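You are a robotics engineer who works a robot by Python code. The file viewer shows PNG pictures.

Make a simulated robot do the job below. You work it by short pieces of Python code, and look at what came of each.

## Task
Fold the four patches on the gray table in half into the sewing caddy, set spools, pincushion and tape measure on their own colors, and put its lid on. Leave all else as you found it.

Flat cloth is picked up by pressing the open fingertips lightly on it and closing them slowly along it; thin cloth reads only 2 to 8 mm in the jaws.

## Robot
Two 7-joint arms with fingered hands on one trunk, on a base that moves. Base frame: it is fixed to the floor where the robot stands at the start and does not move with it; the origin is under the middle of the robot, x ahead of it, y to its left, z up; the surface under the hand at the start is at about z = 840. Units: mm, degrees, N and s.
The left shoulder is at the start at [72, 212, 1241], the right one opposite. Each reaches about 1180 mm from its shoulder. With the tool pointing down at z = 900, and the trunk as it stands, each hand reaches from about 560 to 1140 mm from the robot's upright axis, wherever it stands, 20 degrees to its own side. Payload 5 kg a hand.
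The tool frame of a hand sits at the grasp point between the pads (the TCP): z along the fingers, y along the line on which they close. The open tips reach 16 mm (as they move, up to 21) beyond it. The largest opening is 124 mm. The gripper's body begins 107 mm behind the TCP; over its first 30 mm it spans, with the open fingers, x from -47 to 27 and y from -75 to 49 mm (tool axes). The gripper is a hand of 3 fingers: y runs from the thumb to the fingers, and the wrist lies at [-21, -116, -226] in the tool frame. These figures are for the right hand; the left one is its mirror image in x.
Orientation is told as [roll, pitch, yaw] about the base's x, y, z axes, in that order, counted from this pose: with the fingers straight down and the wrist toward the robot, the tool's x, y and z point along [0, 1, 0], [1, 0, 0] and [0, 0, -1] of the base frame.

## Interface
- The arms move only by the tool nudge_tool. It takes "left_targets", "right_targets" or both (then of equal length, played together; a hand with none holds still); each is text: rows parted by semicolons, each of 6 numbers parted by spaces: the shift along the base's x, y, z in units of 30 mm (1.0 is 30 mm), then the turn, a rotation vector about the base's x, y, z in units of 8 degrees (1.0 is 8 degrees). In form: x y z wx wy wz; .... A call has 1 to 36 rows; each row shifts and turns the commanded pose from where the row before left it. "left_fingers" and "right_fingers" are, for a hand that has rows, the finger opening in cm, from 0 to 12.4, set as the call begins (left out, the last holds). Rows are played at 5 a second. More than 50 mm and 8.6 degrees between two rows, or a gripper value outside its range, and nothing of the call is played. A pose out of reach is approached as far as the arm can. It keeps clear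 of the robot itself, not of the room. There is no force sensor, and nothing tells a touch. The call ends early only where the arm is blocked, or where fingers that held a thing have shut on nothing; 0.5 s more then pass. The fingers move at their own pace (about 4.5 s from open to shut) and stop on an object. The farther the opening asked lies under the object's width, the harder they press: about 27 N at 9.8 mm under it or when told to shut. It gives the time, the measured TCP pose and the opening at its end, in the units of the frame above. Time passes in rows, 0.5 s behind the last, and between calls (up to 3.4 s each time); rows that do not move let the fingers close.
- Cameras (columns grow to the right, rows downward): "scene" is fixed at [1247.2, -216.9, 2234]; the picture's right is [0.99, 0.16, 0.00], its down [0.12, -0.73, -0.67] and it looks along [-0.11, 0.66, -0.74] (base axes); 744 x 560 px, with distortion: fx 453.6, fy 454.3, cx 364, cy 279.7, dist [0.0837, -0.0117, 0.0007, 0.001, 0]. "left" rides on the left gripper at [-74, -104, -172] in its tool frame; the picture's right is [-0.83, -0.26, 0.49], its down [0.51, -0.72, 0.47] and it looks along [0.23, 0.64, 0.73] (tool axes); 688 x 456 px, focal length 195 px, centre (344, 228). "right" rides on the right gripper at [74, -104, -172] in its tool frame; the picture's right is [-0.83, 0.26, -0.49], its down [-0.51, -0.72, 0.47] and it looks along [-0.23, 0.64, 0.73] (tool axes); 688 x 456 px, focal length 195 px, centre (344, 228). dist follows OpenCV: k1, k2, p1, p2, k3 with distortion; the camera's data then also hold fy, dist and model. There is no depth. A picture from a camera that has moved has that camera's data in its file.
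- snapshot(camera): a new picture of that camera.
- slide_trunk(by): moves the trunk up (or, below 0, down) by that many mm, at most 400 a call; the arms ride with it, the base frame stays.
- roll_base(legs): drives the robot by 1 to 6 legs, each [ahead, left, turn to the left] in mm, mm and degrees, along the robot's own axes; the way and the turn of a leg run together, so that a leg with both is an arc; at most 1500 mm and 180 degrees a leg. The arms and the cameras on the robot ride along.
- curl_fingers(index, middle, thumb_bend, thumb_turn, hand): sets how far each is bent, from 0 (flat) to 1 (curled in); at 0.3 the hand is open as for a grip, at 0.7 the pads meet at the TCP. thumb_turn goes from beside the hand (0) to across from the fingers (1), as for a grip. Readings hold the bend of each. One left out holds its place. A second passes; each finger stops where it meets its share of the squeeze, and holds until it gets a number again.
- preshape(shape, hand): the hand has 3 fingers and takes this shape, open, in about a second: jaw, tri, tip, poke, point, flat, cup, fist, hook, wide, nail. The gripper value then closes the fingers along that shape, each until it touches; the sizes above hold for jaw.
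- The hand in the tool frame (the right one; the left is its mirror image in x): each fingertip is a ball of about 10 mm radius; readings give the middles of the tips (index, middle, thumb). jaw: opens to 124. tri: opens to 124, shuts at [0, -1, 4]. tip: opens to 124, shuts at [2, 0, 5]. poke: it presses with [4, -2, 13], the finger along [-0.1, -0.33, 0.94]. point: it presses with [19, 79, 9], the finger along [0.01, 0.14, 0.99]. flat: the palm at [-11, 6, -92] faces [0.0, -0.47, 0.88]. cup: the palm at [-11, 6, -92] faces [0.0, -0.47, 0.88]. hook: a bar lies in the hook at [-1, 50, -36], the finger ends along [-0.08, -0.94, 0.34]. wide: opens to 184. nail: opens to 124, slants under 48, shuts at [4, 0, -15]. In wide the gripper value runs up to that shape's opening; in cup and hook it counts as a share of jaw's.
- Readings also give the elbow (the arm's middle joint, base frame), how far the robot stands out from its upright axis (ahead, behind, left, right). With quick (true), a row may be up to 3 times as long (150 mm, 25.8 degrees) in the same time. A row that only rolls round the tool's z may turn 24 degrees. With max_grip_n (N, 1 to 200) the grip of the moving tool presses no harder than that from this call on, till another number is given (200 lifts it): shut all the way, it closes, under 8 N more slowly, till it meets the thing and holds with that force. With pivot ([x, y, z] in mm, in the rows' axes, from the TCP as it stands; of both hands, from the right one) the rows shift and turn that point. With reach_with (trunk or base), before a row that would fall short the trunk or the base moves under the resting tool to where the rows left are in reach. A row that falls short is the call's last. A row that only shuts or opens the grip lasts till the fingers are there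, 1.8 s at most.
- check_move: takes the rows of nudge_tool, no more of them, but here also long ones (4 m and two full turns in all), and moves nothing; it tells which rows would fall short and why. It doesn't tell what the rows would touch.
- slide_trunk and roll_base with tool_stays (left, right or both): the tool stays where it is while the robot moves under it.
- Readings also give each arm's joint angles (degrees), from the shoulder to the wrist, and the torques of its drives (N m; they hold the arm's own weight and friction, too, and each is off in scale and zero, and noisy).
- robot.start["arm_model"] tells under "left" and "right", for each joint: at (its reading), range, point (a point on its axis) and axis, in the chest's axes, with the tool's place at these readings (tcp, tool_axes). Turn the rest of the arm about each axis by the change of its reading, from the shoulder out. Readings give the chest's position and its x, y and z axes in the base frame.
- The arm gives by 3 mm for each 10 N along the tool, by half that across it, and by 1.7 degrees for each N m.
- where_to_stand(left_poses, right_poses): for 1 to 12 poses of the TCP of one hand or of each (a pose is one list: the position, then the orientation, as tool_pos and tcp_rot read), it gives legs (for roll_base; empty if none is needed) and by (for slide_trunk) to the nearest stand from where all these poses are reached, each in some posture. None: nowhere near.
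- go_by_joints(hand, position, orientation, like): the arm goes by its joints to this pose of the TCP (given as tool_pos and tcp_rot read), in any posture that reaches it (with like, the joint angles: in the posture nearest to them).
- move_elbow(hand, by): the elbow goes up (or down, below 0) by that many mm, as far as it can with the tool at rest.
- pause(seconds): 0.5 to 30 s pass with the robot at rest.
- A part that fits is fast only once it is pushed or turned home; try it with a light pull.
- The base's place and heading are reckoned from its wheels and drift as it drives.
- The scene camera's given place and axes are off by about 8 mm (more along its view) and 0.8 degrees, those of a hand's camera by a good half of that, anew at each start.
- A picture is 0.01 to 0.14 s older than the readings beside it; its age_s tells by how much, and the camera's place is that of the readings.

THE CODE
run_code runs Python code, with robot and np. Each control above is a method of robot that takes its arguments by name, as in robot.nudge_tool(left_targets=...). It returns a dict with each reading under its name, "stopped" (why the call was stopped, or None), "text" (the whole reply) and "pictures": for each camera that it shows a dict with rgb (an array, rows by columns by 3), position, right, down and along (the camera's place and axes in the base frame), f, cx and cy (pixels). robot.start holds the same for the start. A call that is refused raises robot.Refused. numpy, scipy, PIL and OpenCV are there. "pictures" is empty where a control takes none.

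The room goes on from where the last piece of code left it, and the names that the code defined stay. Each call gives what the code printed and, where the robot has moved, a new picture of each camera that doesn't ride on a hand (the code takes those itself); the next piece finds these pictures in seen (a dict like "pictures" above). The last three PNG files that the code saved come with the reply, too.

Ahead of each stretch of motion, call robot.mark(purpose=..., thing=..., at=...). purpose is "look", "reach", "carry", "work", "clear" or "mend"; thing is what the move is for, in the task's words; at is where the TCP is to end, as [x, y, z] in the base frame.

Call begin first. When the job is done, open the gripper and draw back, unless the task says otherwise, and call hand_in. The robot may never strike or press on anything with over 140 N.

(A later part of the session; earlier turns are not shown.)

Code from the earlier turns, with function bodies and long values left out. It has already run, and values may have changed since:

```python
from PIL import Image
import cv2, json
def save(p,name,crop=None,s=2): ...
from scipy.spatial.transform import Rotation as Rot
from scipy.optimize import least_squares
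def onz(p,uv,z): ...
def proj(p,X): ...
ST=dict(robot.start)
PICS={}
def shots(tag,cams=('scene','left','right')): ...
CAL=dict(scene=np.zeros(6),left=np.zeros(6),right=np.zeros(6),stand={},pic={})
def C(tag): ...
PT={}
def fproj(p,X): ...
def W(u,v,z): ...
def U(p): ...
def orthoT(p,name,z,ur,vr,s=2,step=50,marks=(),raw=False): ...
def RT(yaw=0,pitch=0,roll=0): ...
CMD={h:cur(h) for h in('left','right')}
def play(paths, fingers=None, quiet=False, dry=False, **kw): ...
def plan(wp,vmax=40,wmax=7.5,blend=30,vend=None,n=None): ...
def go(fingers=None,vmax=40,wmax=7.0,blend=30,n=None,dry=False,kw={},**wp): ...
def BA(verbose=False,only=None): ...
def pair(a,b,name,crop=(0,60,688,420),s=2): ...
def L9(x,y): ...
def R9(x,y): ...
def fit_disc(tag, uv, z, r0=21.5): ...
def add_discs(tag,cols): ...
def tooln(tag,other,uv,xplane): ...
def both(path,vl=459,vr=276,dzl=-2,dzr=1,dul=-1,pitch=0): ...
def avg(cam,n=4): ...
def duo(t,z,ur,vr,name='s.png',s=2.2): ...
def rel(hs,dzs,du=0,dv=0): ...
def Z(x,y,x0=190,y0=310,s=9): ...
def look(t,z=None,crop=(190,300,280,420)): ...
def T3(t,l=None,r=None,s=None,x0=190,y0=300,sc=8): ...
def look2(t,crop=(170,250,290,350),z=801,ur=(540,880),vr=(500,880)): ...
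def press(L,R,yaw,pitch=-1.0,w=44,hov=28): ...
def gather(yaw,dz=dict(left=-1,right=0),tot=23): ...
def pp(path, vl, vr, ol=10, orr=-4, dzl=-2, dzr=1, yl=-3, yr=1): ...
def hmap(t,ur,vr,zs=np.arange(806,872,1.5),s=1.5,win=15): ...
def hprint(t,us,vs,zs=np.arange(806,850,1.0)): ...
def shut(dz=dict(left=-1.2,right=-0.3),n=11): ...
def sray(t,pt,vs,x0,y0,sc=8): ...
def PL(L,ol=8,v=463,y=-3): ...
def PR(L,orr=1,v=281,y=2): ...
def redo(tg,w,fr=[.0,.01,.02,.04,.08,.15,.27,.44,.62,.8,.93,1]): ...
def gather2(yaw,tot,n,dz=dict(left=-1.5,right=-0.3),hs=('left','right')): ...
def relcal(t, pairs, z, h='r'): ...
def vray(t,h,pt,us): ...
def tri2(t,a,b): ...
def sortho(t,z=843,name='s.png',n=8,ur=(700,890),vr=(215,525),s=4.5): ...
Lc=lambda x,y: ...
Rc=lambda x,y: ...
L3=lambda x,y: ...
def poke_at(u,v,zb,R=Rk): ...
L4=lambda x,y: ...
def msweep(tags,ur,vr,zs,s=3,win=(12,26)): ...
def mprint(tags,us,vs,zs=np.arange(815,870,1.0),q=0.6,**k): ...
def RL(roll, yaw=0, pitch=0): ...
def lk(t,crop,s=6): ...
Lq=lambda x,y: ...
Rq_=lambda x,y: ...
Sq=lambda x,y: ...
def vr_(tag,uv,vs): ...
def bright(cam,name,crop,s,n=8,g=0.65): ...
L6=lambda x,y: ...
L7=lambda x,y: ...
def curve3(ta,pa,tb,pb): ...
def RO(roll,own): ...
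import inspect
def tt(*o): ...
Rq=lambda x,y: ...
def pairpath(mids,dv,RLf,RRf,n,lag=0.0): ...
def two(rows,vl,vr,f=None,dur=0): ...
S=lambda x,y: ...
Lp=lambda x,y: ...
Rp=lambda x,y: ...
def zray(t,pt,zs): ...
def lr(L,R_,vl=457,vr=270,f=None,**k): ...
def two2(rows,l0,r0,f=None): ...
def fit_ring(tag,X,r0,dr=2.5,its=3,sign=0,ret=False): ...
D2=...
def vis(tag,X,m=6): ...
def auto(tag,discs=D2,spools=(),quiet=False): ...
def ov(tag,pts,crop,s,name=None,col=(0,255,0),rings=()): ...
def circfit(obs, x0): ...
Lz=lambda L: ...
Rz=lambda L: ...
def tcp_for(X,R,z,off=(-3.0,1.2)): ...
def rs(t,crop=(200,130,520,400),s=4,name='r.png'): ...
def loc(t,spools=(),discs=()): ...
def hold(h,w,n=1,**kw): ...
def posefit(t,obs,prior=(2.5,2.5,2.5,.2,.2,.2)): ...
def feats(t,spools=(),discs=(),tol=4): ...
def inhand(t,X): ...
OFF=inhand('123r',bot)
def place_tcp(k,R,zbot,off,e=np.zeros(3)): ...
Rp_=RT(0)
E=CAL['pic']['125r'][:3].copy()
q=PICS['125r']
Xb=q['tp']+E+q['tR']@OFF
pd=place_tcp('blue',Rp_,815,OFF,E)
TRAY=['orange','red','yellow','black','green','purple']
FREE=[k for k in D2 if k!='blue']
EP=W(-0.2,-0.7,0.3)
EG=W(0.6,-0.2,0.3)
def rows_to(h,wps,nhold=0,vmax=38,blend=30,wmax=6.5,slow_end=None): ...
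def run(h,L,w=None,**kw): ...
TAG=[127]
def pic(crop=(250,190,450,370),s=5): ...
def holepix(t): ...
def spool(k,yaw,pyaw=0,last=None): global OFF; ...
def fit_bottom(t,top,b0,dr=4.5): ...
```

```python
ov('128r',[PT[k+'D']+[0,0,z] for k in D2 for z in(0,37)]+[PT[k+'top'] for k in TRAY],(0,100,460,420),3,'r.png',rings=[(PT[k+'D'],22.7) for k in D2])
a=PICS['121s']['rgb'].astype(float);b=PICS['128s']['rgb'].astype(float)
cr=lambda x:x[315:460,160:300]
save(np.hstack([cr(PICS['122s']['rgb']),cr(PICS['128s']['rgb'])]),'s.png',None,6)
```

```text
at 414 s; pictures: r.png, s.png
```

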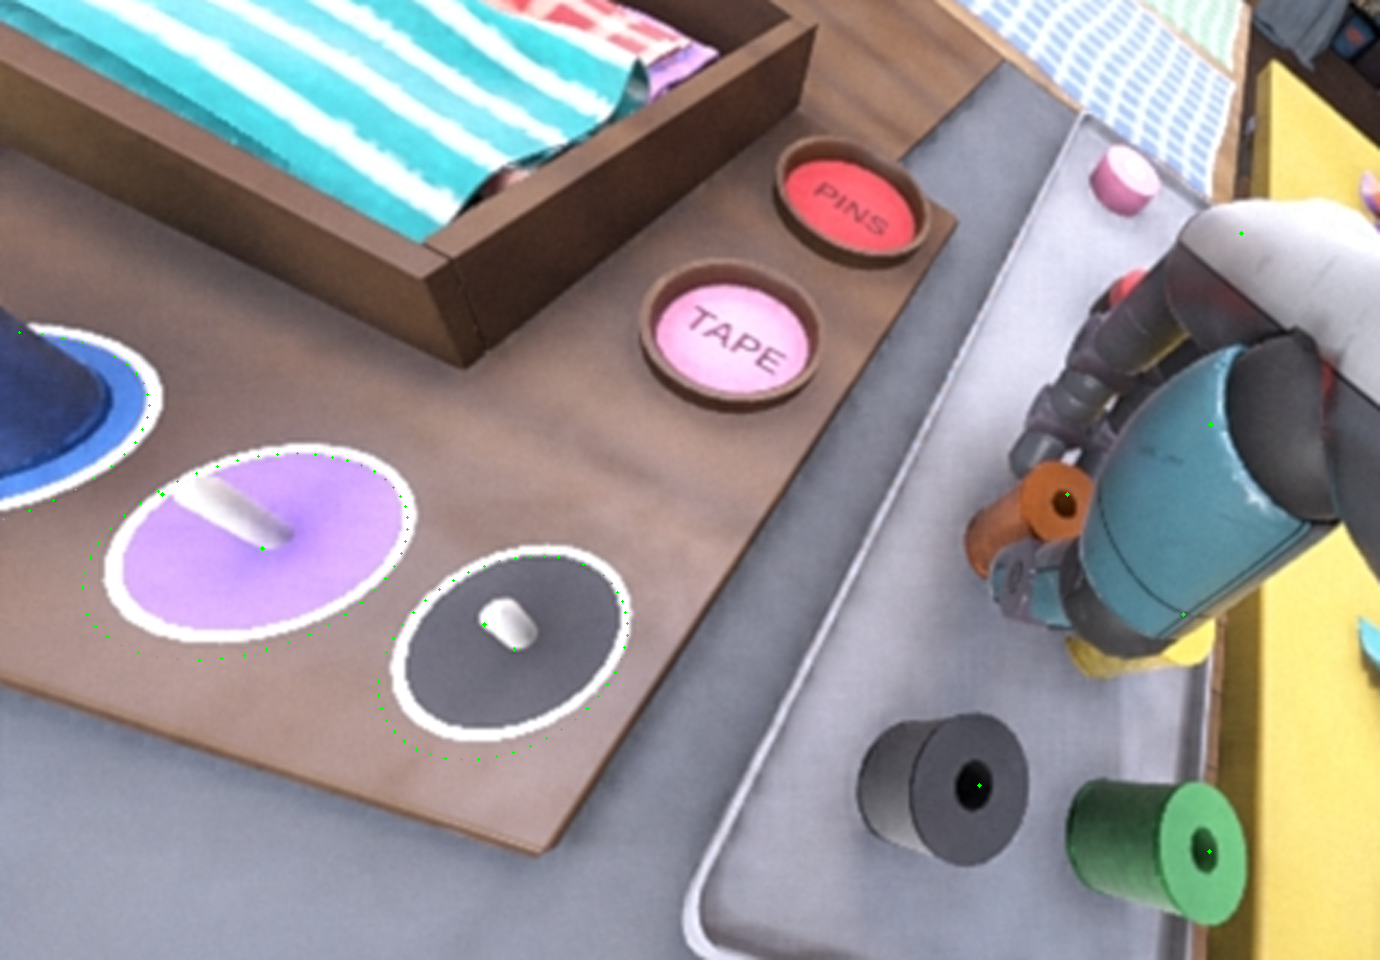

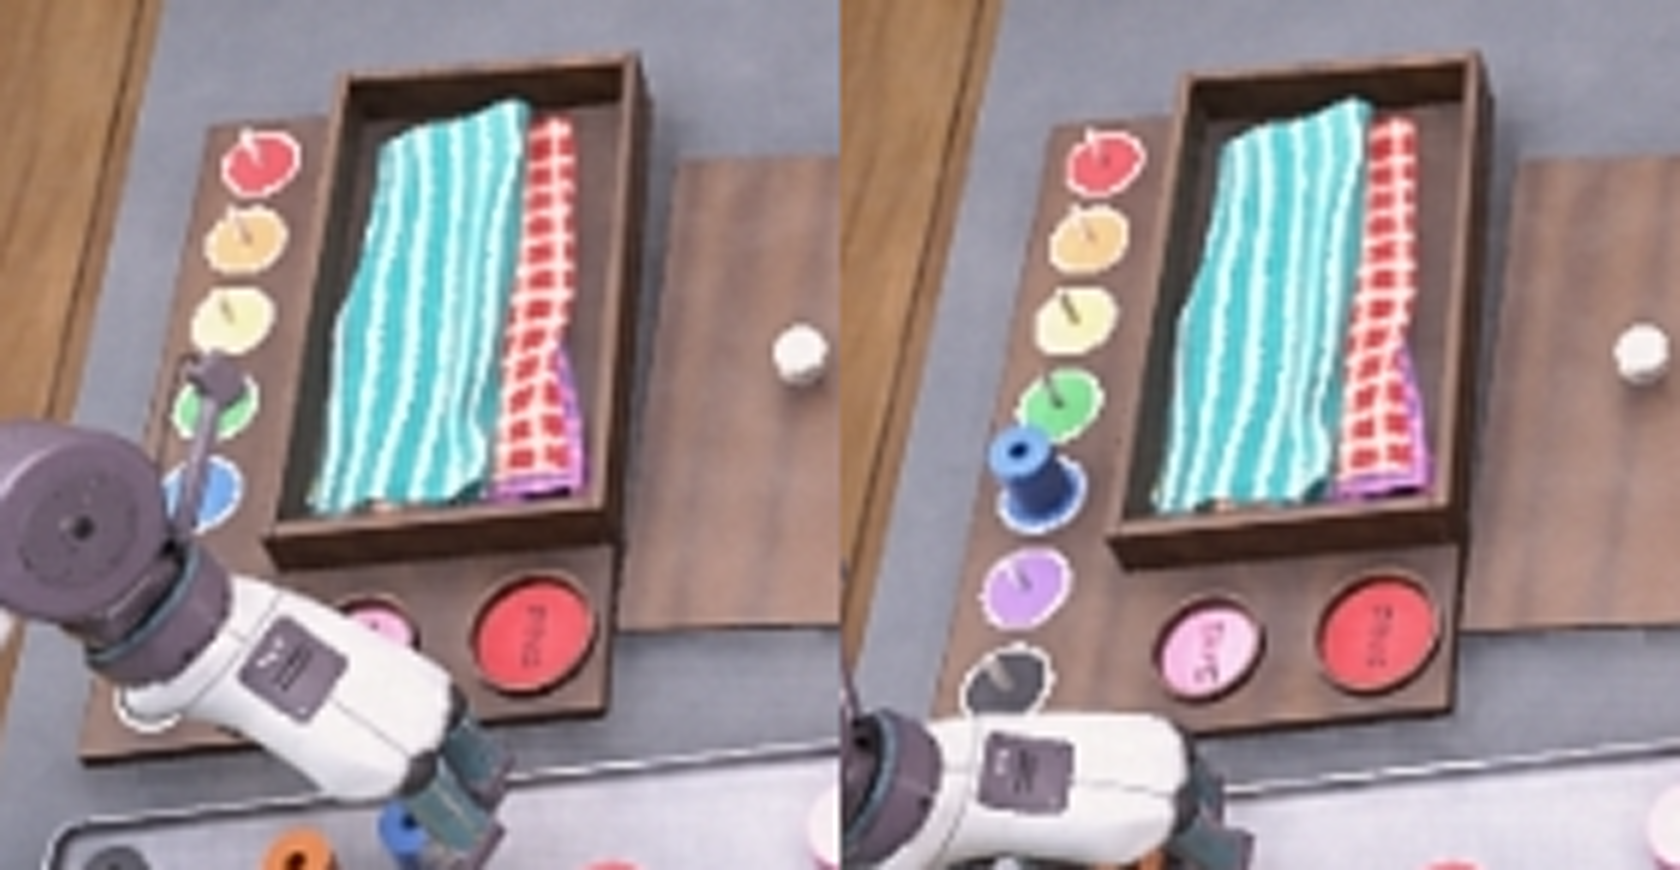

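```python
OFF=np.array([-4.4,-0.3,45.6]);TRAY.remove('orange')
for k in D2:PT[k+'D']=PT[k+'D']+W(3.5,0,0)
pg=CMD['right'][0].copy();Rq=RT(0);ph=place_tcp('orange',Rq,864,OFF,EP)
robot.mark(purpose='carry',thing='orange spool',at=(ph-[0,0,49]).tolist())
run('right',rows_to('right',[(pg+[0,0,95],Rq),(ph+[0,0,36],Rq),(ph,Rq)],blend=26))
t,im=pic((100,150,520,400),3);Image.fromarray(im).save('r.png')
CAL['pic'][t]=np.r_[EP,0,0,0];o=loc(t,[],FREE);h=holepix(t);print(h,fit_bottom(t,h[0],OFF))
```

```text
right t 417.9 uvz [658.1 446.5 908.9] err [ 0.1  1.1 -0.4] rot [0.1 0.  0. ] w 21.3 tips [[8.5, 16.9, 4.7], [-16.4, 16.9, 4.4], [0.0, -25.3, 2.5]] tipz [904.2 904.5 906.4] 
   tq [37.94, -1.78, 16.8, 1.23, -1.55, 0.0, 0.11] q [108.6, 31.3, -94.7, 120.2, 42.0, -86.6, 92.5]
blackD d [-0.7 -1.6] r 23.6 67 0.3
purpleD d [-0.4 -1. ] r 23.84 41 0.22
greenD d [-0.8 -0.2] r 23.47 42 0.1
yellowD d [-1.4 -0. ] r 22.97 39 0.1
orangeD d [-1.3  0.2] r 22.93 55 0.09
redD d [-1.5  0.3] r 22.9 72 0.1
(array([-3.7, -0.3, -4.4]), np.float64(4.820334135504597), np.float64(0.1374353592461519)) (array([-5.5, -0.9, 45.6]), 0.3)
at 418 s; pictures: scene, r.png
```

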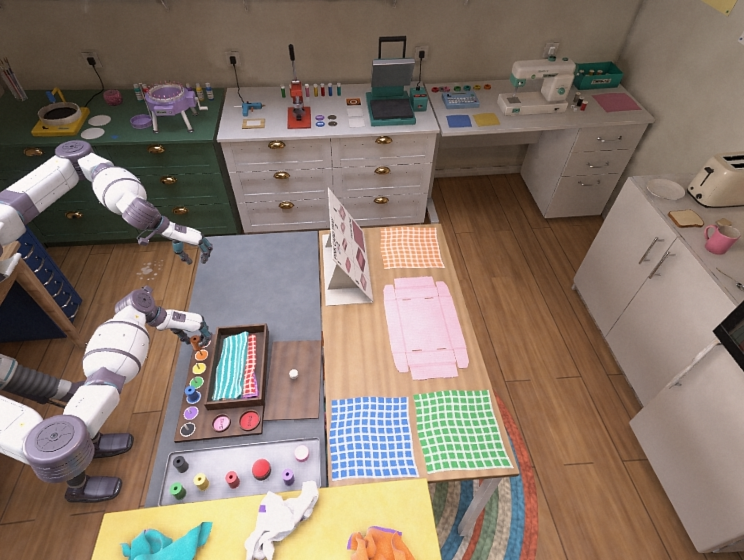

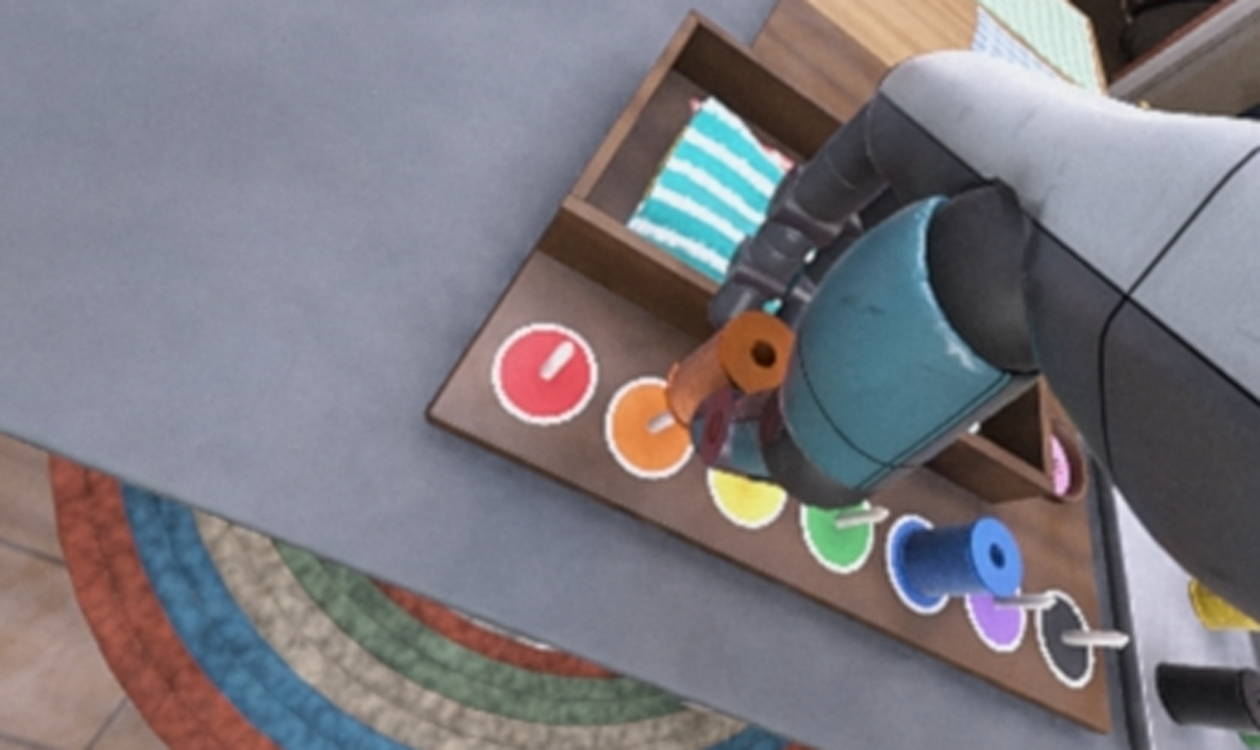

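```python
for k in D2:
    v=U(PT[k+'D'])[1];PT[k+'D']=PT[k+'D']+W(np.interp(v,[167,495],[-0.2,-1.5]),0.1,0)
OFF=np.array([-4.5,-0.4,45.6]);pd=place_tcp('orange',Rq,814.5,OFF,EP)-W(0,0.4,0)
run('right',rows_to('right',[(pd+[0,0,42],Rq),(pd,Rq)],blend=4,slow_end=(52,13)))
t,im=pic();Image.fromarray(im).save('r.png');FREE.remove('orange');posefit(t,feats(t,[],FREE));print(holepix(t))
```

```text
right t 419.4 uvz [656.5 446.  859.9] err [-0.3  0.8  0.1] rot [0.1 0.  0. ] w 21.3 tips [[8.5, 16.9, 4.7], [-16.4, 16.9, 4.4], [0.0, -25.3, 2.5]] tipz [855.2 855.5 857.4] 
   tq [37.75, -0.65, 15.45, 2.55, -1.4, 0.1, 0.02] q [105.0, 30.9, -97.2, 118.5, 37.2, -84.3, 93.7]
130r ['greenD', 'redD']
130r n 2 pose err [-0.1 -1.4 -0.3] [ 0.  0. -0.] rms 0.01
(array([-3.3, -0.2, -4.4]), np.float64(4.860408747578762), np.float64(0.10974357294160875))
at 419 s; pictures: scene, r.png
```

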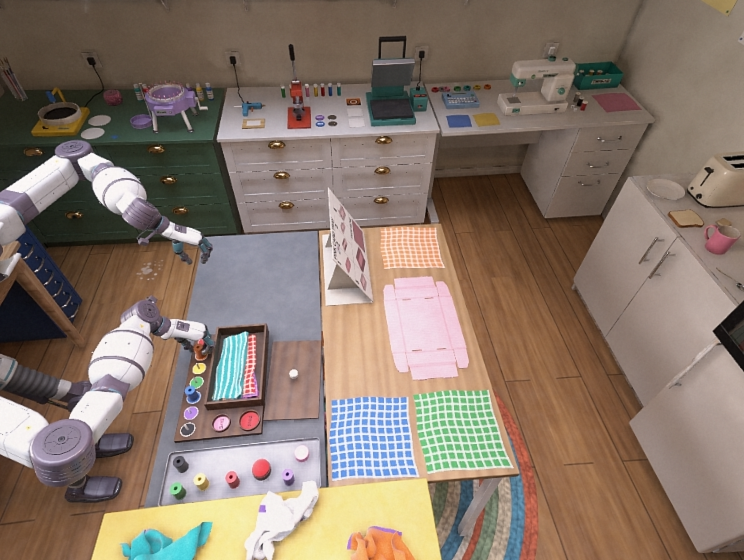

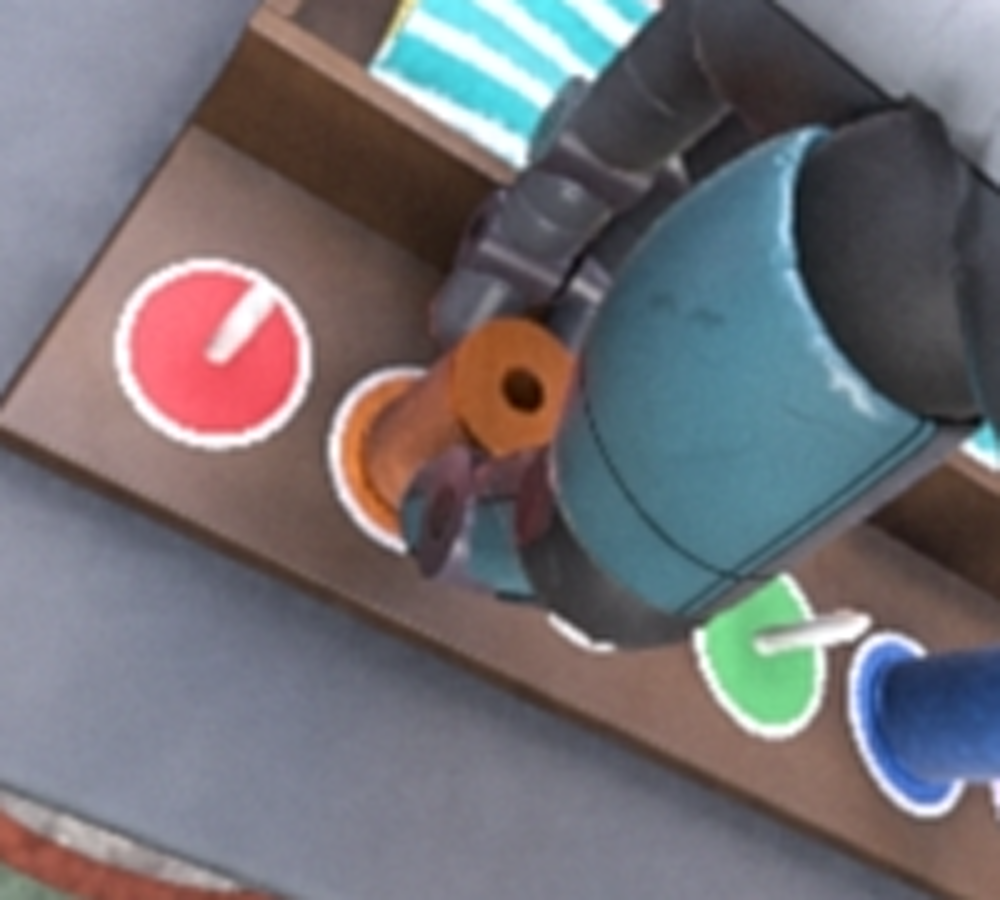

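```python
ZG=850.
def release(w=37,up=40,thing='spool'):
    p0,R=CMD['right'];robot.mark(purpose='clear',thing=thing,at=(p0+[0,0,up]).tolist())
    play({'right':[(p0+W(du,0,dz),R) for du,dz in[(-.5,0),(-1.2,0),(-1.5,1),(-1.5,5),(-1.5,15),(-1.5,up-10),(-1.5,up)]]},{'right':w},quiet=True)
def holepix(t):
    q=PICS[t];e=CAL['pic'][t];X=q['tp']+e[:3]+q['tR']@np.array([-3.5,2,ZTOP[0]])
    u,r_,n,er,X=fit_ring(t,X,5,4,sign=1,its=2);u,r_,n,er,X=fit_ring(t,X,5,2.2,sign=1);return np.round(inhand(t,X),1),round(float(r_),1),round(float(er),2)
ZTOP=[-4.4]
def grasp(k,yaw,w=44):
    global OFF,H1
    R=RT(yaw);pg=tcp_for(PT[k+'top']-EG,R,ZG,(-3.6,2.0));p0,R0_=CMD['right']
    robot.mark(purpose='reach',thing=k+' spool',at=pg.tolist())
    run('right',rows_to('right',[(p0*.8+pg*.2+[0,0,24],R0_),(pg+[0,0,62],R),(pg,R)],blend=28,slow_end=(25,14)),w)
    t1,i1=pic();posefit(t1,feats(t1,TRAY,[]),prior=(1.5,1.5,1,.1,.1,.1))
    b=inhand(t1,PT[k+'top']-[0,0,50]);ZTOP[0]=b[2]-50;h0=holepix(t1);b0=fit_bottom(t1,h0[0],b);print('map',np.round(b,1),'hole',h0,'bottom',b0)
    if np.linalg.norm(h0[0][:2]-[-3.6,2])>3.5: Image.fromarray(i1).save('r.png');raise RuntimeError('off')
    hold('right',0,1,max_grip_n=12)
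    t2,i2=pic();CAL['pic'][t2]=CAL['pic'][t1];H1=holepix(t2);b1=fit_bottom(t2,H1[0],H1[0]+[0,0,50]);print('after: hole',H1,'bottom',b1)
    Image.fromarray(np.hstack([i1,i2])).resize((1500,675)).save('l.png')
    OFF=h0[0]+[0,0,50]+(b1[0]-b0[0]);OFF[2]=b[2];print('OFF',OFF)
    if not(18<ST['right_width']<28) or np.linalg.norm(H1[0][:2]-OFF[:2])>2.5 or b1[1]>0.4 or b0[1]>0.4: raise RuntimeError('grip')
def put(k,pyaw=0):
    TRAY.remove(k);pg,R=CMD['right'];Rq=RT(pyaw);pd=place_tcp(k,Rq,814.5,OFF,EP)
    robot.mark(purpose='carry',thing=k+' spool',at=pd.tolist())
    run('right',rows_to('right',[(pg+[0,0,92],R),(pd+[0,0,82],Rq),(pd,Rq)],blend=22,slow_end=(52,13)))
    t3,i3=pic((130,170,470,400),4);FREE.remove(k);f=feats(t3,[],FREE)
    if f:posefit(t3,f)
    h2=holepix(t3);print('hole on peg',h2);Image.fromarray(i3).save('r.png')
    return np.linalg.norm(h2[0]-H1[0])
EP=W(-0.1,-0.5,0.2)
release(thing='orange spool');grasp('black',0);print(put('black'))
```

```text
right t 426.0 uvz [658.8  59.2 849.8] err [ 0.3  0.7 -0.2] rot [ 0.1  0.2 -0. ] w 42.0 tips [[9.3, 30.6, 4.7], [-15.4, 30.9, 5.3], [0.0, -31.9, 4.8]] tipz [845.  844.3 845.1] 
   tq [24.77, 4.33, 15.77, 1.18, -1.0, 0.52, 0.03] q [105.3, 75.6, -99.0, 121.2, 42.7, -52.8, 63.8]
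131r ['black']
131r n 1 pose err [ 0.7 -1.6  0.5] [-0. -0. -0.] rms 0.03
map [-3.1  1.7 48. ] hole (array([-2.8,  1.5, -2. ]), 4.9, 0.09) bottom (array([-3.5,  1.3, 48. ]), 0.14)
right t 427.7 uvz [658.9  59.2 849.8] err [ 0.4  0.8 -0.2] rot [ 0.2  0.1 -0. ] w 23.4 tips [[8.9, 19.8, 5.4], [-16.6, 21.9, 4.8], [-0.7, -23.4, 2.9]] tipz [844.4 844.9 846.9] 
   tq [25.13, 4.03, 15.75, 1.18, -0.78, 0.51, 0.04] q [105.3, 75.6, -99.0, 121.2, 42.6, -52.8, 63.9]
after: hole (array([-3.6,  3. , -2. ]), 4.8, 0.07) bottom (array([-5. ,  1.7, 48. ]), 0.14)
OFF [-4.3  1.9 48. ]
right t 430.6 uvz [654.9 173.1 862.2] err [-0.4  1.  -0.1] rot [ 0.1  0.2 -0. ] w 23.4 tips [[8.6, 20.0, 5.4], [-15.3, 21.1, 3.5], [-0.7, -23.4, 2.9]] tipz [856.8 858.6 859.4] 
   tq [29.17, 3.3, 15.72, 2.2, -1.44, 0.24, 0.03] q [105.3, 65.0, -97.6, 125.9, 38.7, -64.5, 75.2]
133r ['purpleD', 'greenD', 'yellowD']
133r n 3 pose err [-0.5 -2.8  1.3] [-0.1 -0.   1.4] rms 0.08
hole on peg (array([-4. ,  2.9, -2. ]), 4.9, 0.11)
0.41231056256176596
at 431 s; pictures: scene, l.png, r.png
```

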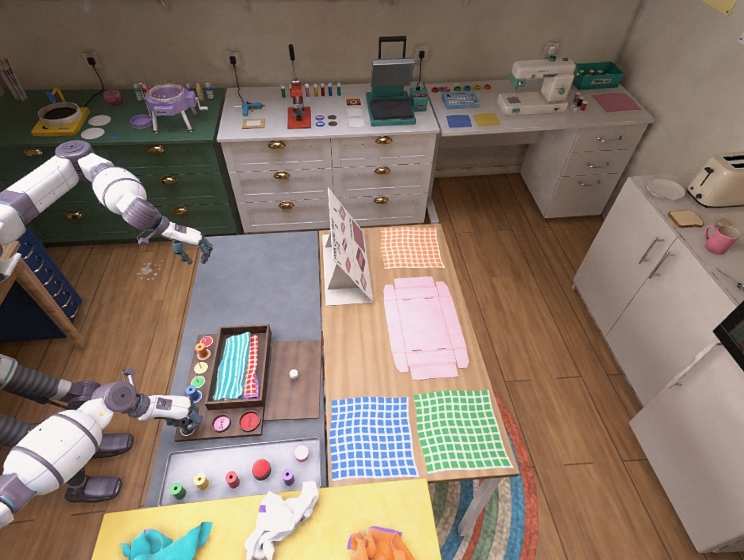

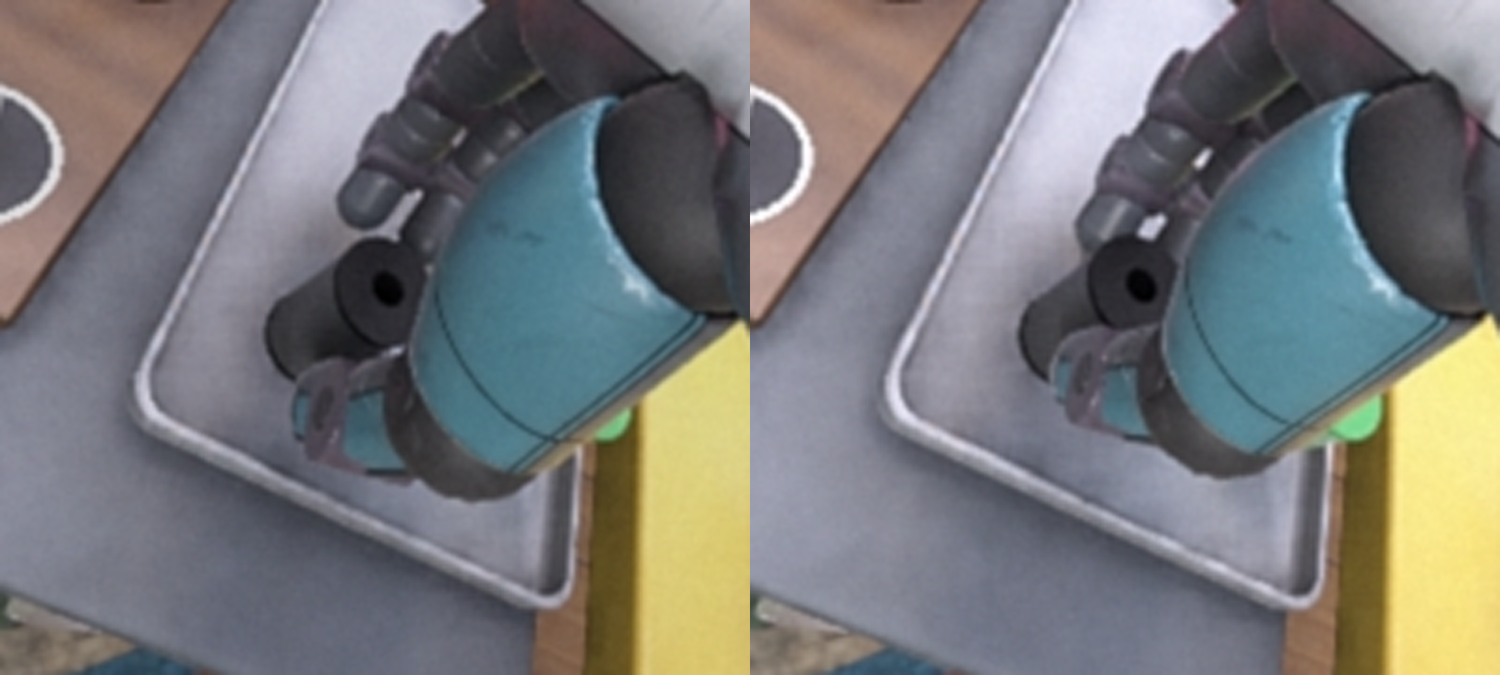

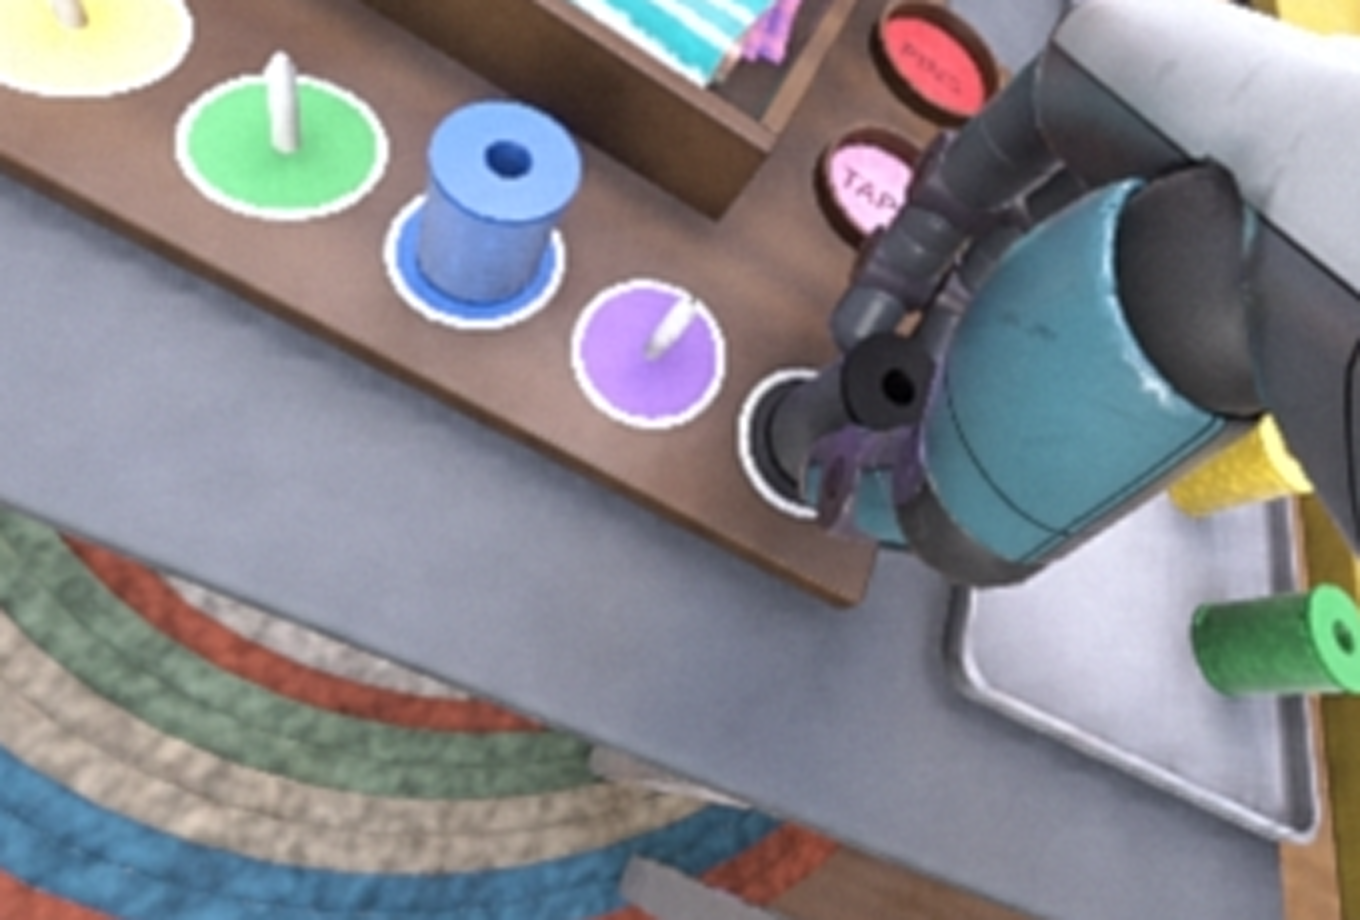

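```python
EP=W(-0.1,-1.2,0.2)
def discs_now(t,ks):
    out={}
    for k in ks:
        if not vis(t,PT[k+'D'],3):continue
        try:
            X=PT[k+'D']
            for it in range(2):
                u,rad,n,e=fit_disc(t,proj(C(t),X)[0],X[2]);X=onz(C(t),u,X[2])
            if n>36 and e<0.25 and abs(rad-22.7)<0.6: out[k]=X
        except Exception: pass
    print(t,{k:np.round(U(X-PT[k+'D'])[:2],1).tolist() for k,X in out.items()});return out
def refit_caddy(o,apply=True):
    A=np.array([PT[k+'D'][:2] for k in o]);B=np.array([o[k][:2] for k in o]);c=A.mean(0)
    rot=lambda a:np.array([[np.cos(a),-np.sin(a)],[np.sin(a),np.cos(a)]])
    s=least_squares(lambda x:np.r_[((A-c)@rot(np.radians(x[2])).T+c+x[:2]-B).ravel()/0.25,x[2]/1.0],[0,0,0]).x
    print('caddy shift',np.round(U(np.r_[s[:2],0])[:2],1),'turn',round(s[2],2))
    if apply:
        for k in [k+'D' for k in D2]+[k for k in PT if k.startswith('cad_')]: PT[k]=np.r_[(PT[k][:2]-c)@rot(np.radians(s[2])).T+c+s[:2],PT[k][2]]
CAL['pic']['133r']=np.r_[EP,0,0,0];refit_caddy(discs_now('133r',['purple','green','yellow','blue']))
def release(w=38,up=40,thing='spool'):
    p0,R=CMD['right'];robot.mark(purpose='clear',thing=thing,at=(p0+[0,0,up]).tolist())
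    play({'right':[(p0+W(du,0,dz),R) for du,dz in[(-1,0),(-2,0),(-2.5,1),(-2.5,5),(-2.5,15),(-2.5,up-10),(-2.5,up)]]},{'right':w},max_grip_n=1.5)
release(thing='black spool')
t,im=pic((30,100,470,400),3);Image.fromarray(im).save('r.png');CAL['pic'][t]=np.r_[EP,0,0,0];o=discs_now(t,D2);refit_caddy(o,False)
```

```text
133r {'purple': [1.0, 1.7], 'green': [3.9, 1.2], 'yellow': [5.5, 1.0], 'blue': [2.5, 1.5]}
caddy shift [3.2 1.4] turn -1.55
right t 432.4 uvz [652.4 172.3 902.2] err [-0.4  0.3 -0.1] rot [ 0.1  0.1 -0. ] w 38.1 tips [[9.8, 29.5, 5.0], [-15.1, 28.1, 5.2], [0.0, -29.2, 1.9]] tipz [897.2 896.9 900.4] 
   tq [28.5, 1.15, 15.88, 1.81, -1.04, 0.48, -0.05] q [108.9, 66.1, -96.6, 127.8, 43.0, -66.7, 73.4]
134r {'black': [-0.5, 0.3], 'purple': [-0.4, 0.0], 'blue': [-0.6, -0.1], 'green': [-0.5, -0.2], 'yellow': [-0.6, -0.5], 'orange': [-0.6, -0.9], 'red': [-0.6, -1.2]}
caddy shift [-0.5 -0.4] turn 0.01
at 432 s; pictures: scene, r.png
```

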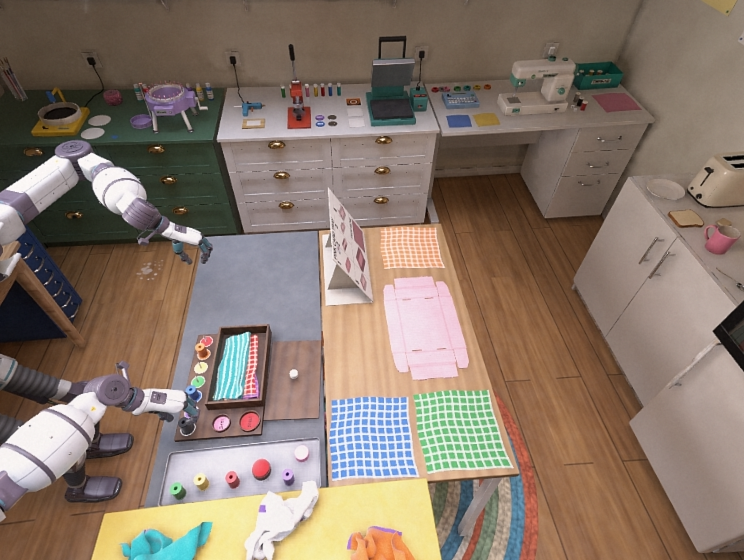

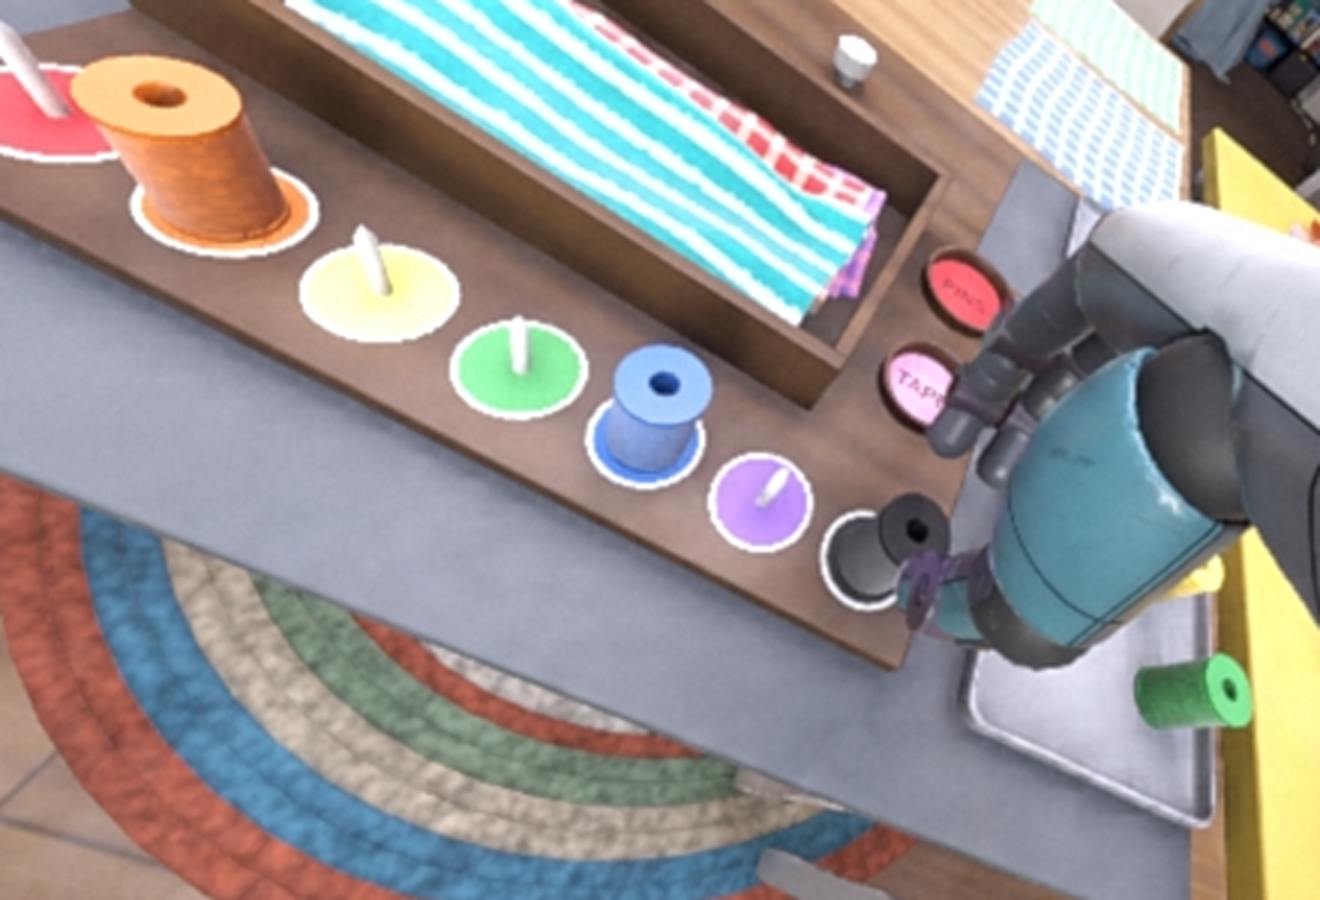

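```python
refit_caddy({k:o[k] for k in['black','purple','blue','green','yellow']});EG=W(0.7,-1.4,0.4)
src=inspect.getsource(grasp).replace('max_grip_n=12','max_grip_n=8');exec(src)
grasp('yellow',-8);print(put('yellow'))
```

```text
caddy shift [-0.5 -0.1] turn 0.01
right t 435.1 uvz [727.8   3.6 850.3] err [0.1 0.2 0.3] rot [ 0.2 -0.2  0. ] w 43.8 tips [[9.6, 32.0, 4.9], [-15.9, 31.0, 4.3], [-0.2, -32.2, 2.4]] tipz [845.5 846.1 847.8] 
   tq [27.64, 3.17, 17.12, 0.53, -0.98, 0.64, -0.02] q [106.8, 72.3, -98.4, 110.0, 46.3, -52.2, 63.9]
135r ['yellow', 'green']
135r n 2 pose err [ 0.3 -0.8  0.7] [-0.  0.  0.] rms 0.05
map [-4.5  2.2 48.8] hole (array([-4.3,  2.4, -1.2]), 4.9, 0.07) bottom (array([-4.6,  2. , 48.8]), 0.22)
right t 436.7 uvz [727.6   3.7 850. ] err [-0.1  0.2  0. ] rot [ 0.2 -0.1  0. ] w 23.4 tips [[7.6, 18.9, 5.4], [-16.0, 19.7, 3.5], [0.6, -24.3, 2.2]] tipz [844.7 846.5 847.8] 
   tq [27.85, 3.47, 17.37, 0.32, -0.95, 0.61, 0.03] q [106.8, 72.3, -98.4, 110.0, 46.3, -52.2, 63.9]
after: hole (array([-5.1,  2.7, -1.2]), 5.0, 0.09) bottom (array([-5.2,  0.5, 48.8]), 0.37)
OFF [-4.9  0.9 48.8]
right t 441.2 uvz [660.4 394.3 863. ] err [-0.1  1.1 -0.1] rot [-0.   0.1 -0.1] w 23.4 tips [[7.6, 18.9, 5.4], [-15.5, 19.8, 5.1], [-0.7, -24.3, 3.4]] tipz [857.6 857.9 859.6] 
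   tq [37.71, -0.66, 16.49, 2.84, -1.43, 0.21, 0.14] q [106.6, 37.3, -98.3, 121.1, 37.7, -81.1, 91.7]
137r ['redD']
137r n 1 pose err [-0.7 -2.  -0.5] [-0. -0.  0.] rms 0.01
hole on peg (array([-6. ,  2.2, -1.2]), 4.9, 0.11)
1.0295630140987002
at 441 s; pictures: scene, l.png, r.png
```

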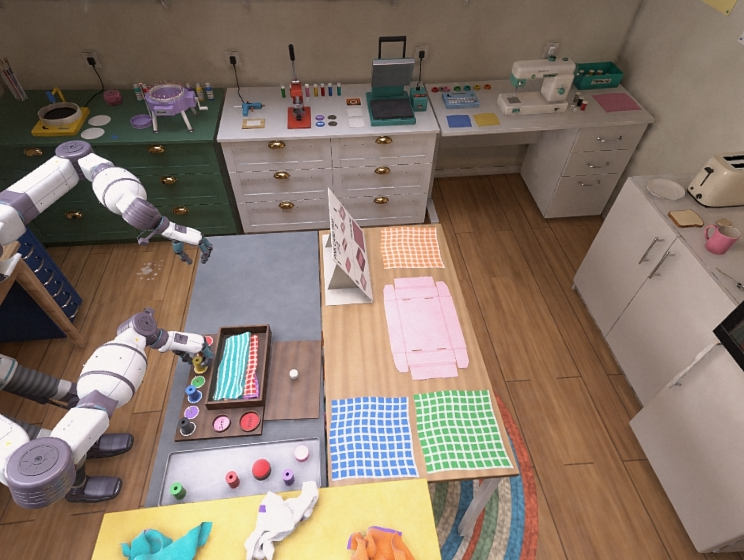

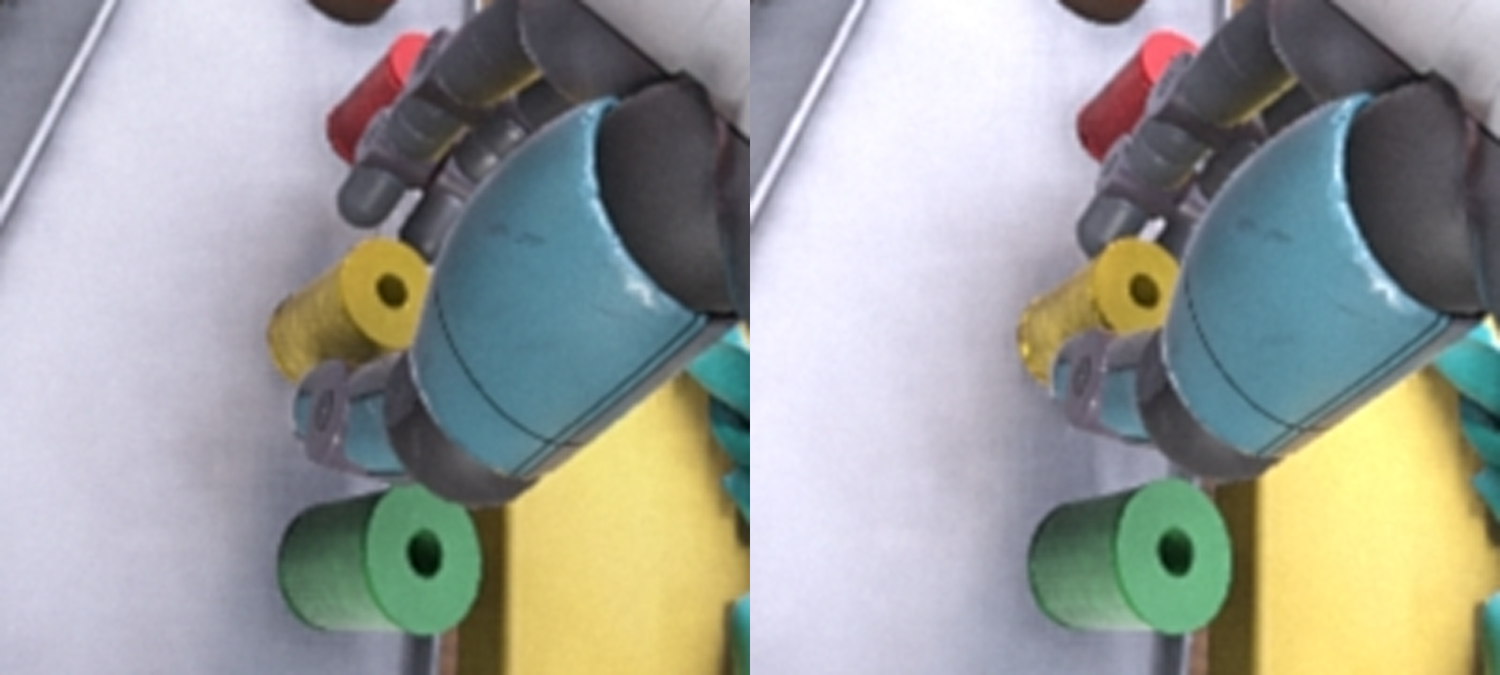

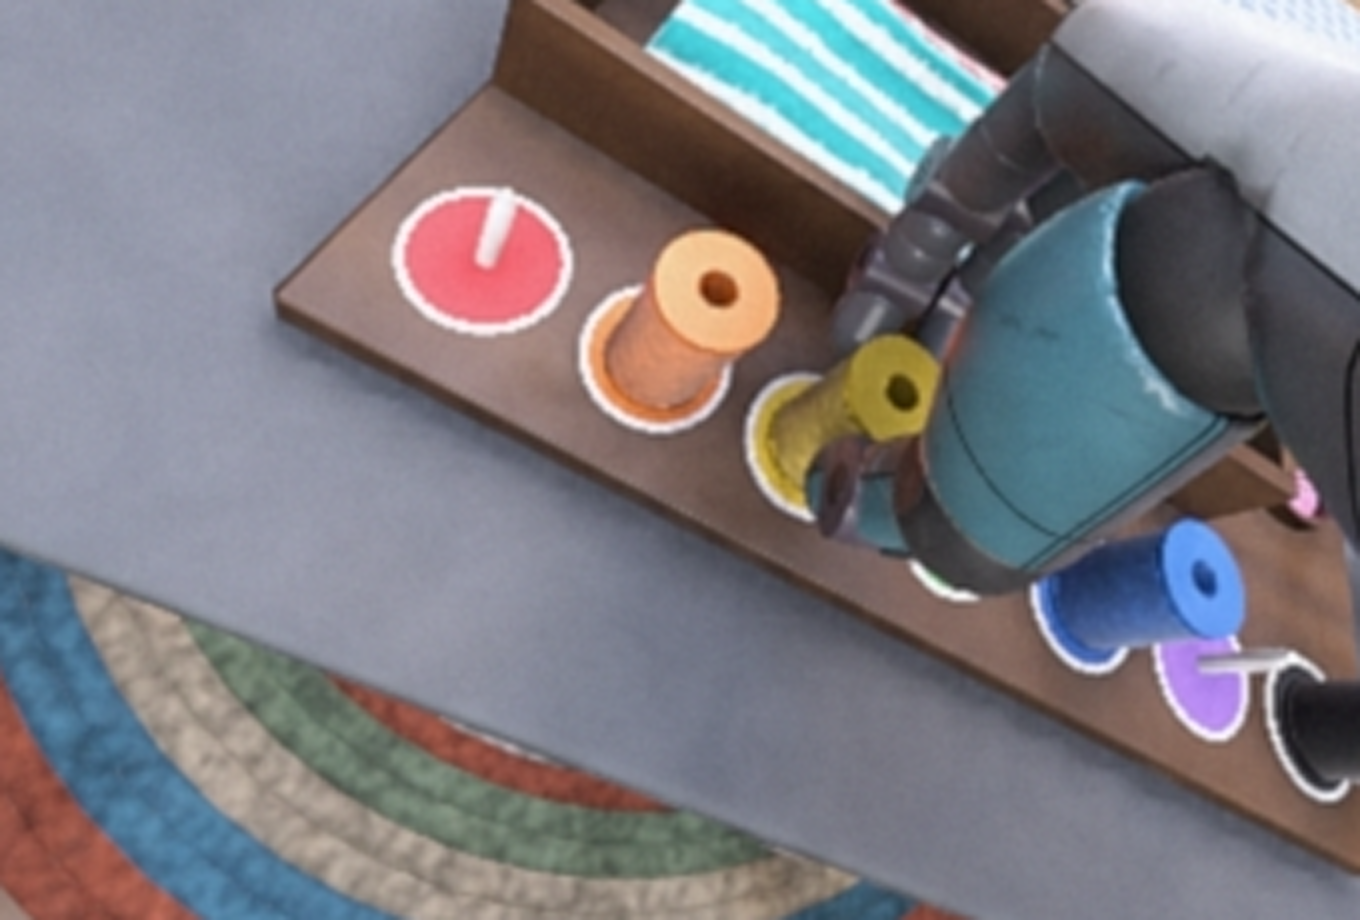

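```python
b=discs_now('137r',['red','orange']) if CAL['pic'].__setitem__('137r',np.r_[EP,0,0,0]) is None else None
release(thing='yellow spool')
t,im=pic((30,100,470,400),3);Image.fromarray(im).save('r.png');CAL['pic'][t]=np.r_[EP,0,0,0];o=discs_now(t,D2);refit_caddy(o,False)
for z in(800,820,840):print(z,U(onz(C('135r'),np.array([386,350.]),z)),U(onz(C('135r'),np.array([377,350.]),z)))
p=dict(C('138s'));p['rgb']=avg('scene',6)
Image.fromarray(np.hstack([orthoT(p,None,840,(620,1100),(-120,130),2.2,step=20),orthoT(C('122r'),None,840,(620,1100),(-120,130),2.2,step=20),orthoT(C('121l'),None,840,(620,1100),(-120,130),2.2,step=20)])).save('s.png')
```

```text
137r {'red': [1.0, 1.0], 'orange': [1.0, 0.9]}
right t 443.0 uvz [657.6 394.1 902.9] err [-0.4  0.9 -0.2] rot [-0.   0.1 -0.1] w 38.8 tips [[7.7, 29.1, 4.8], [-15.0, 29.6, 4.8], [-0.2, -29.8, 2.5]] tipz [898.  898.  900.5] 
   tq [37.38, -0.82, 16.03, 1.47, -1.36, 0.03, 0.02] q [109.1, 37.8, -96.3, 123.0, 41.4, -83.2, 90.9]
138r {'black': [0.6, -0.1], 'yellow': [0.6, 0.6], 'orange': [0.7, 0.6], 'red': [0.6, 0.7]}
caddy shift [0.6 0.5] turn -0.0
800 [671.4 -88.7 800. ] [668.9 -75.4 800. ]
820 [668.2 -72.4 820. ] [666.  -60.3 820. ]
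840 [665. -56. 840.] [663.  -45.1 840. ]
at 443 s; pictures: scene, r.png, s.png
```

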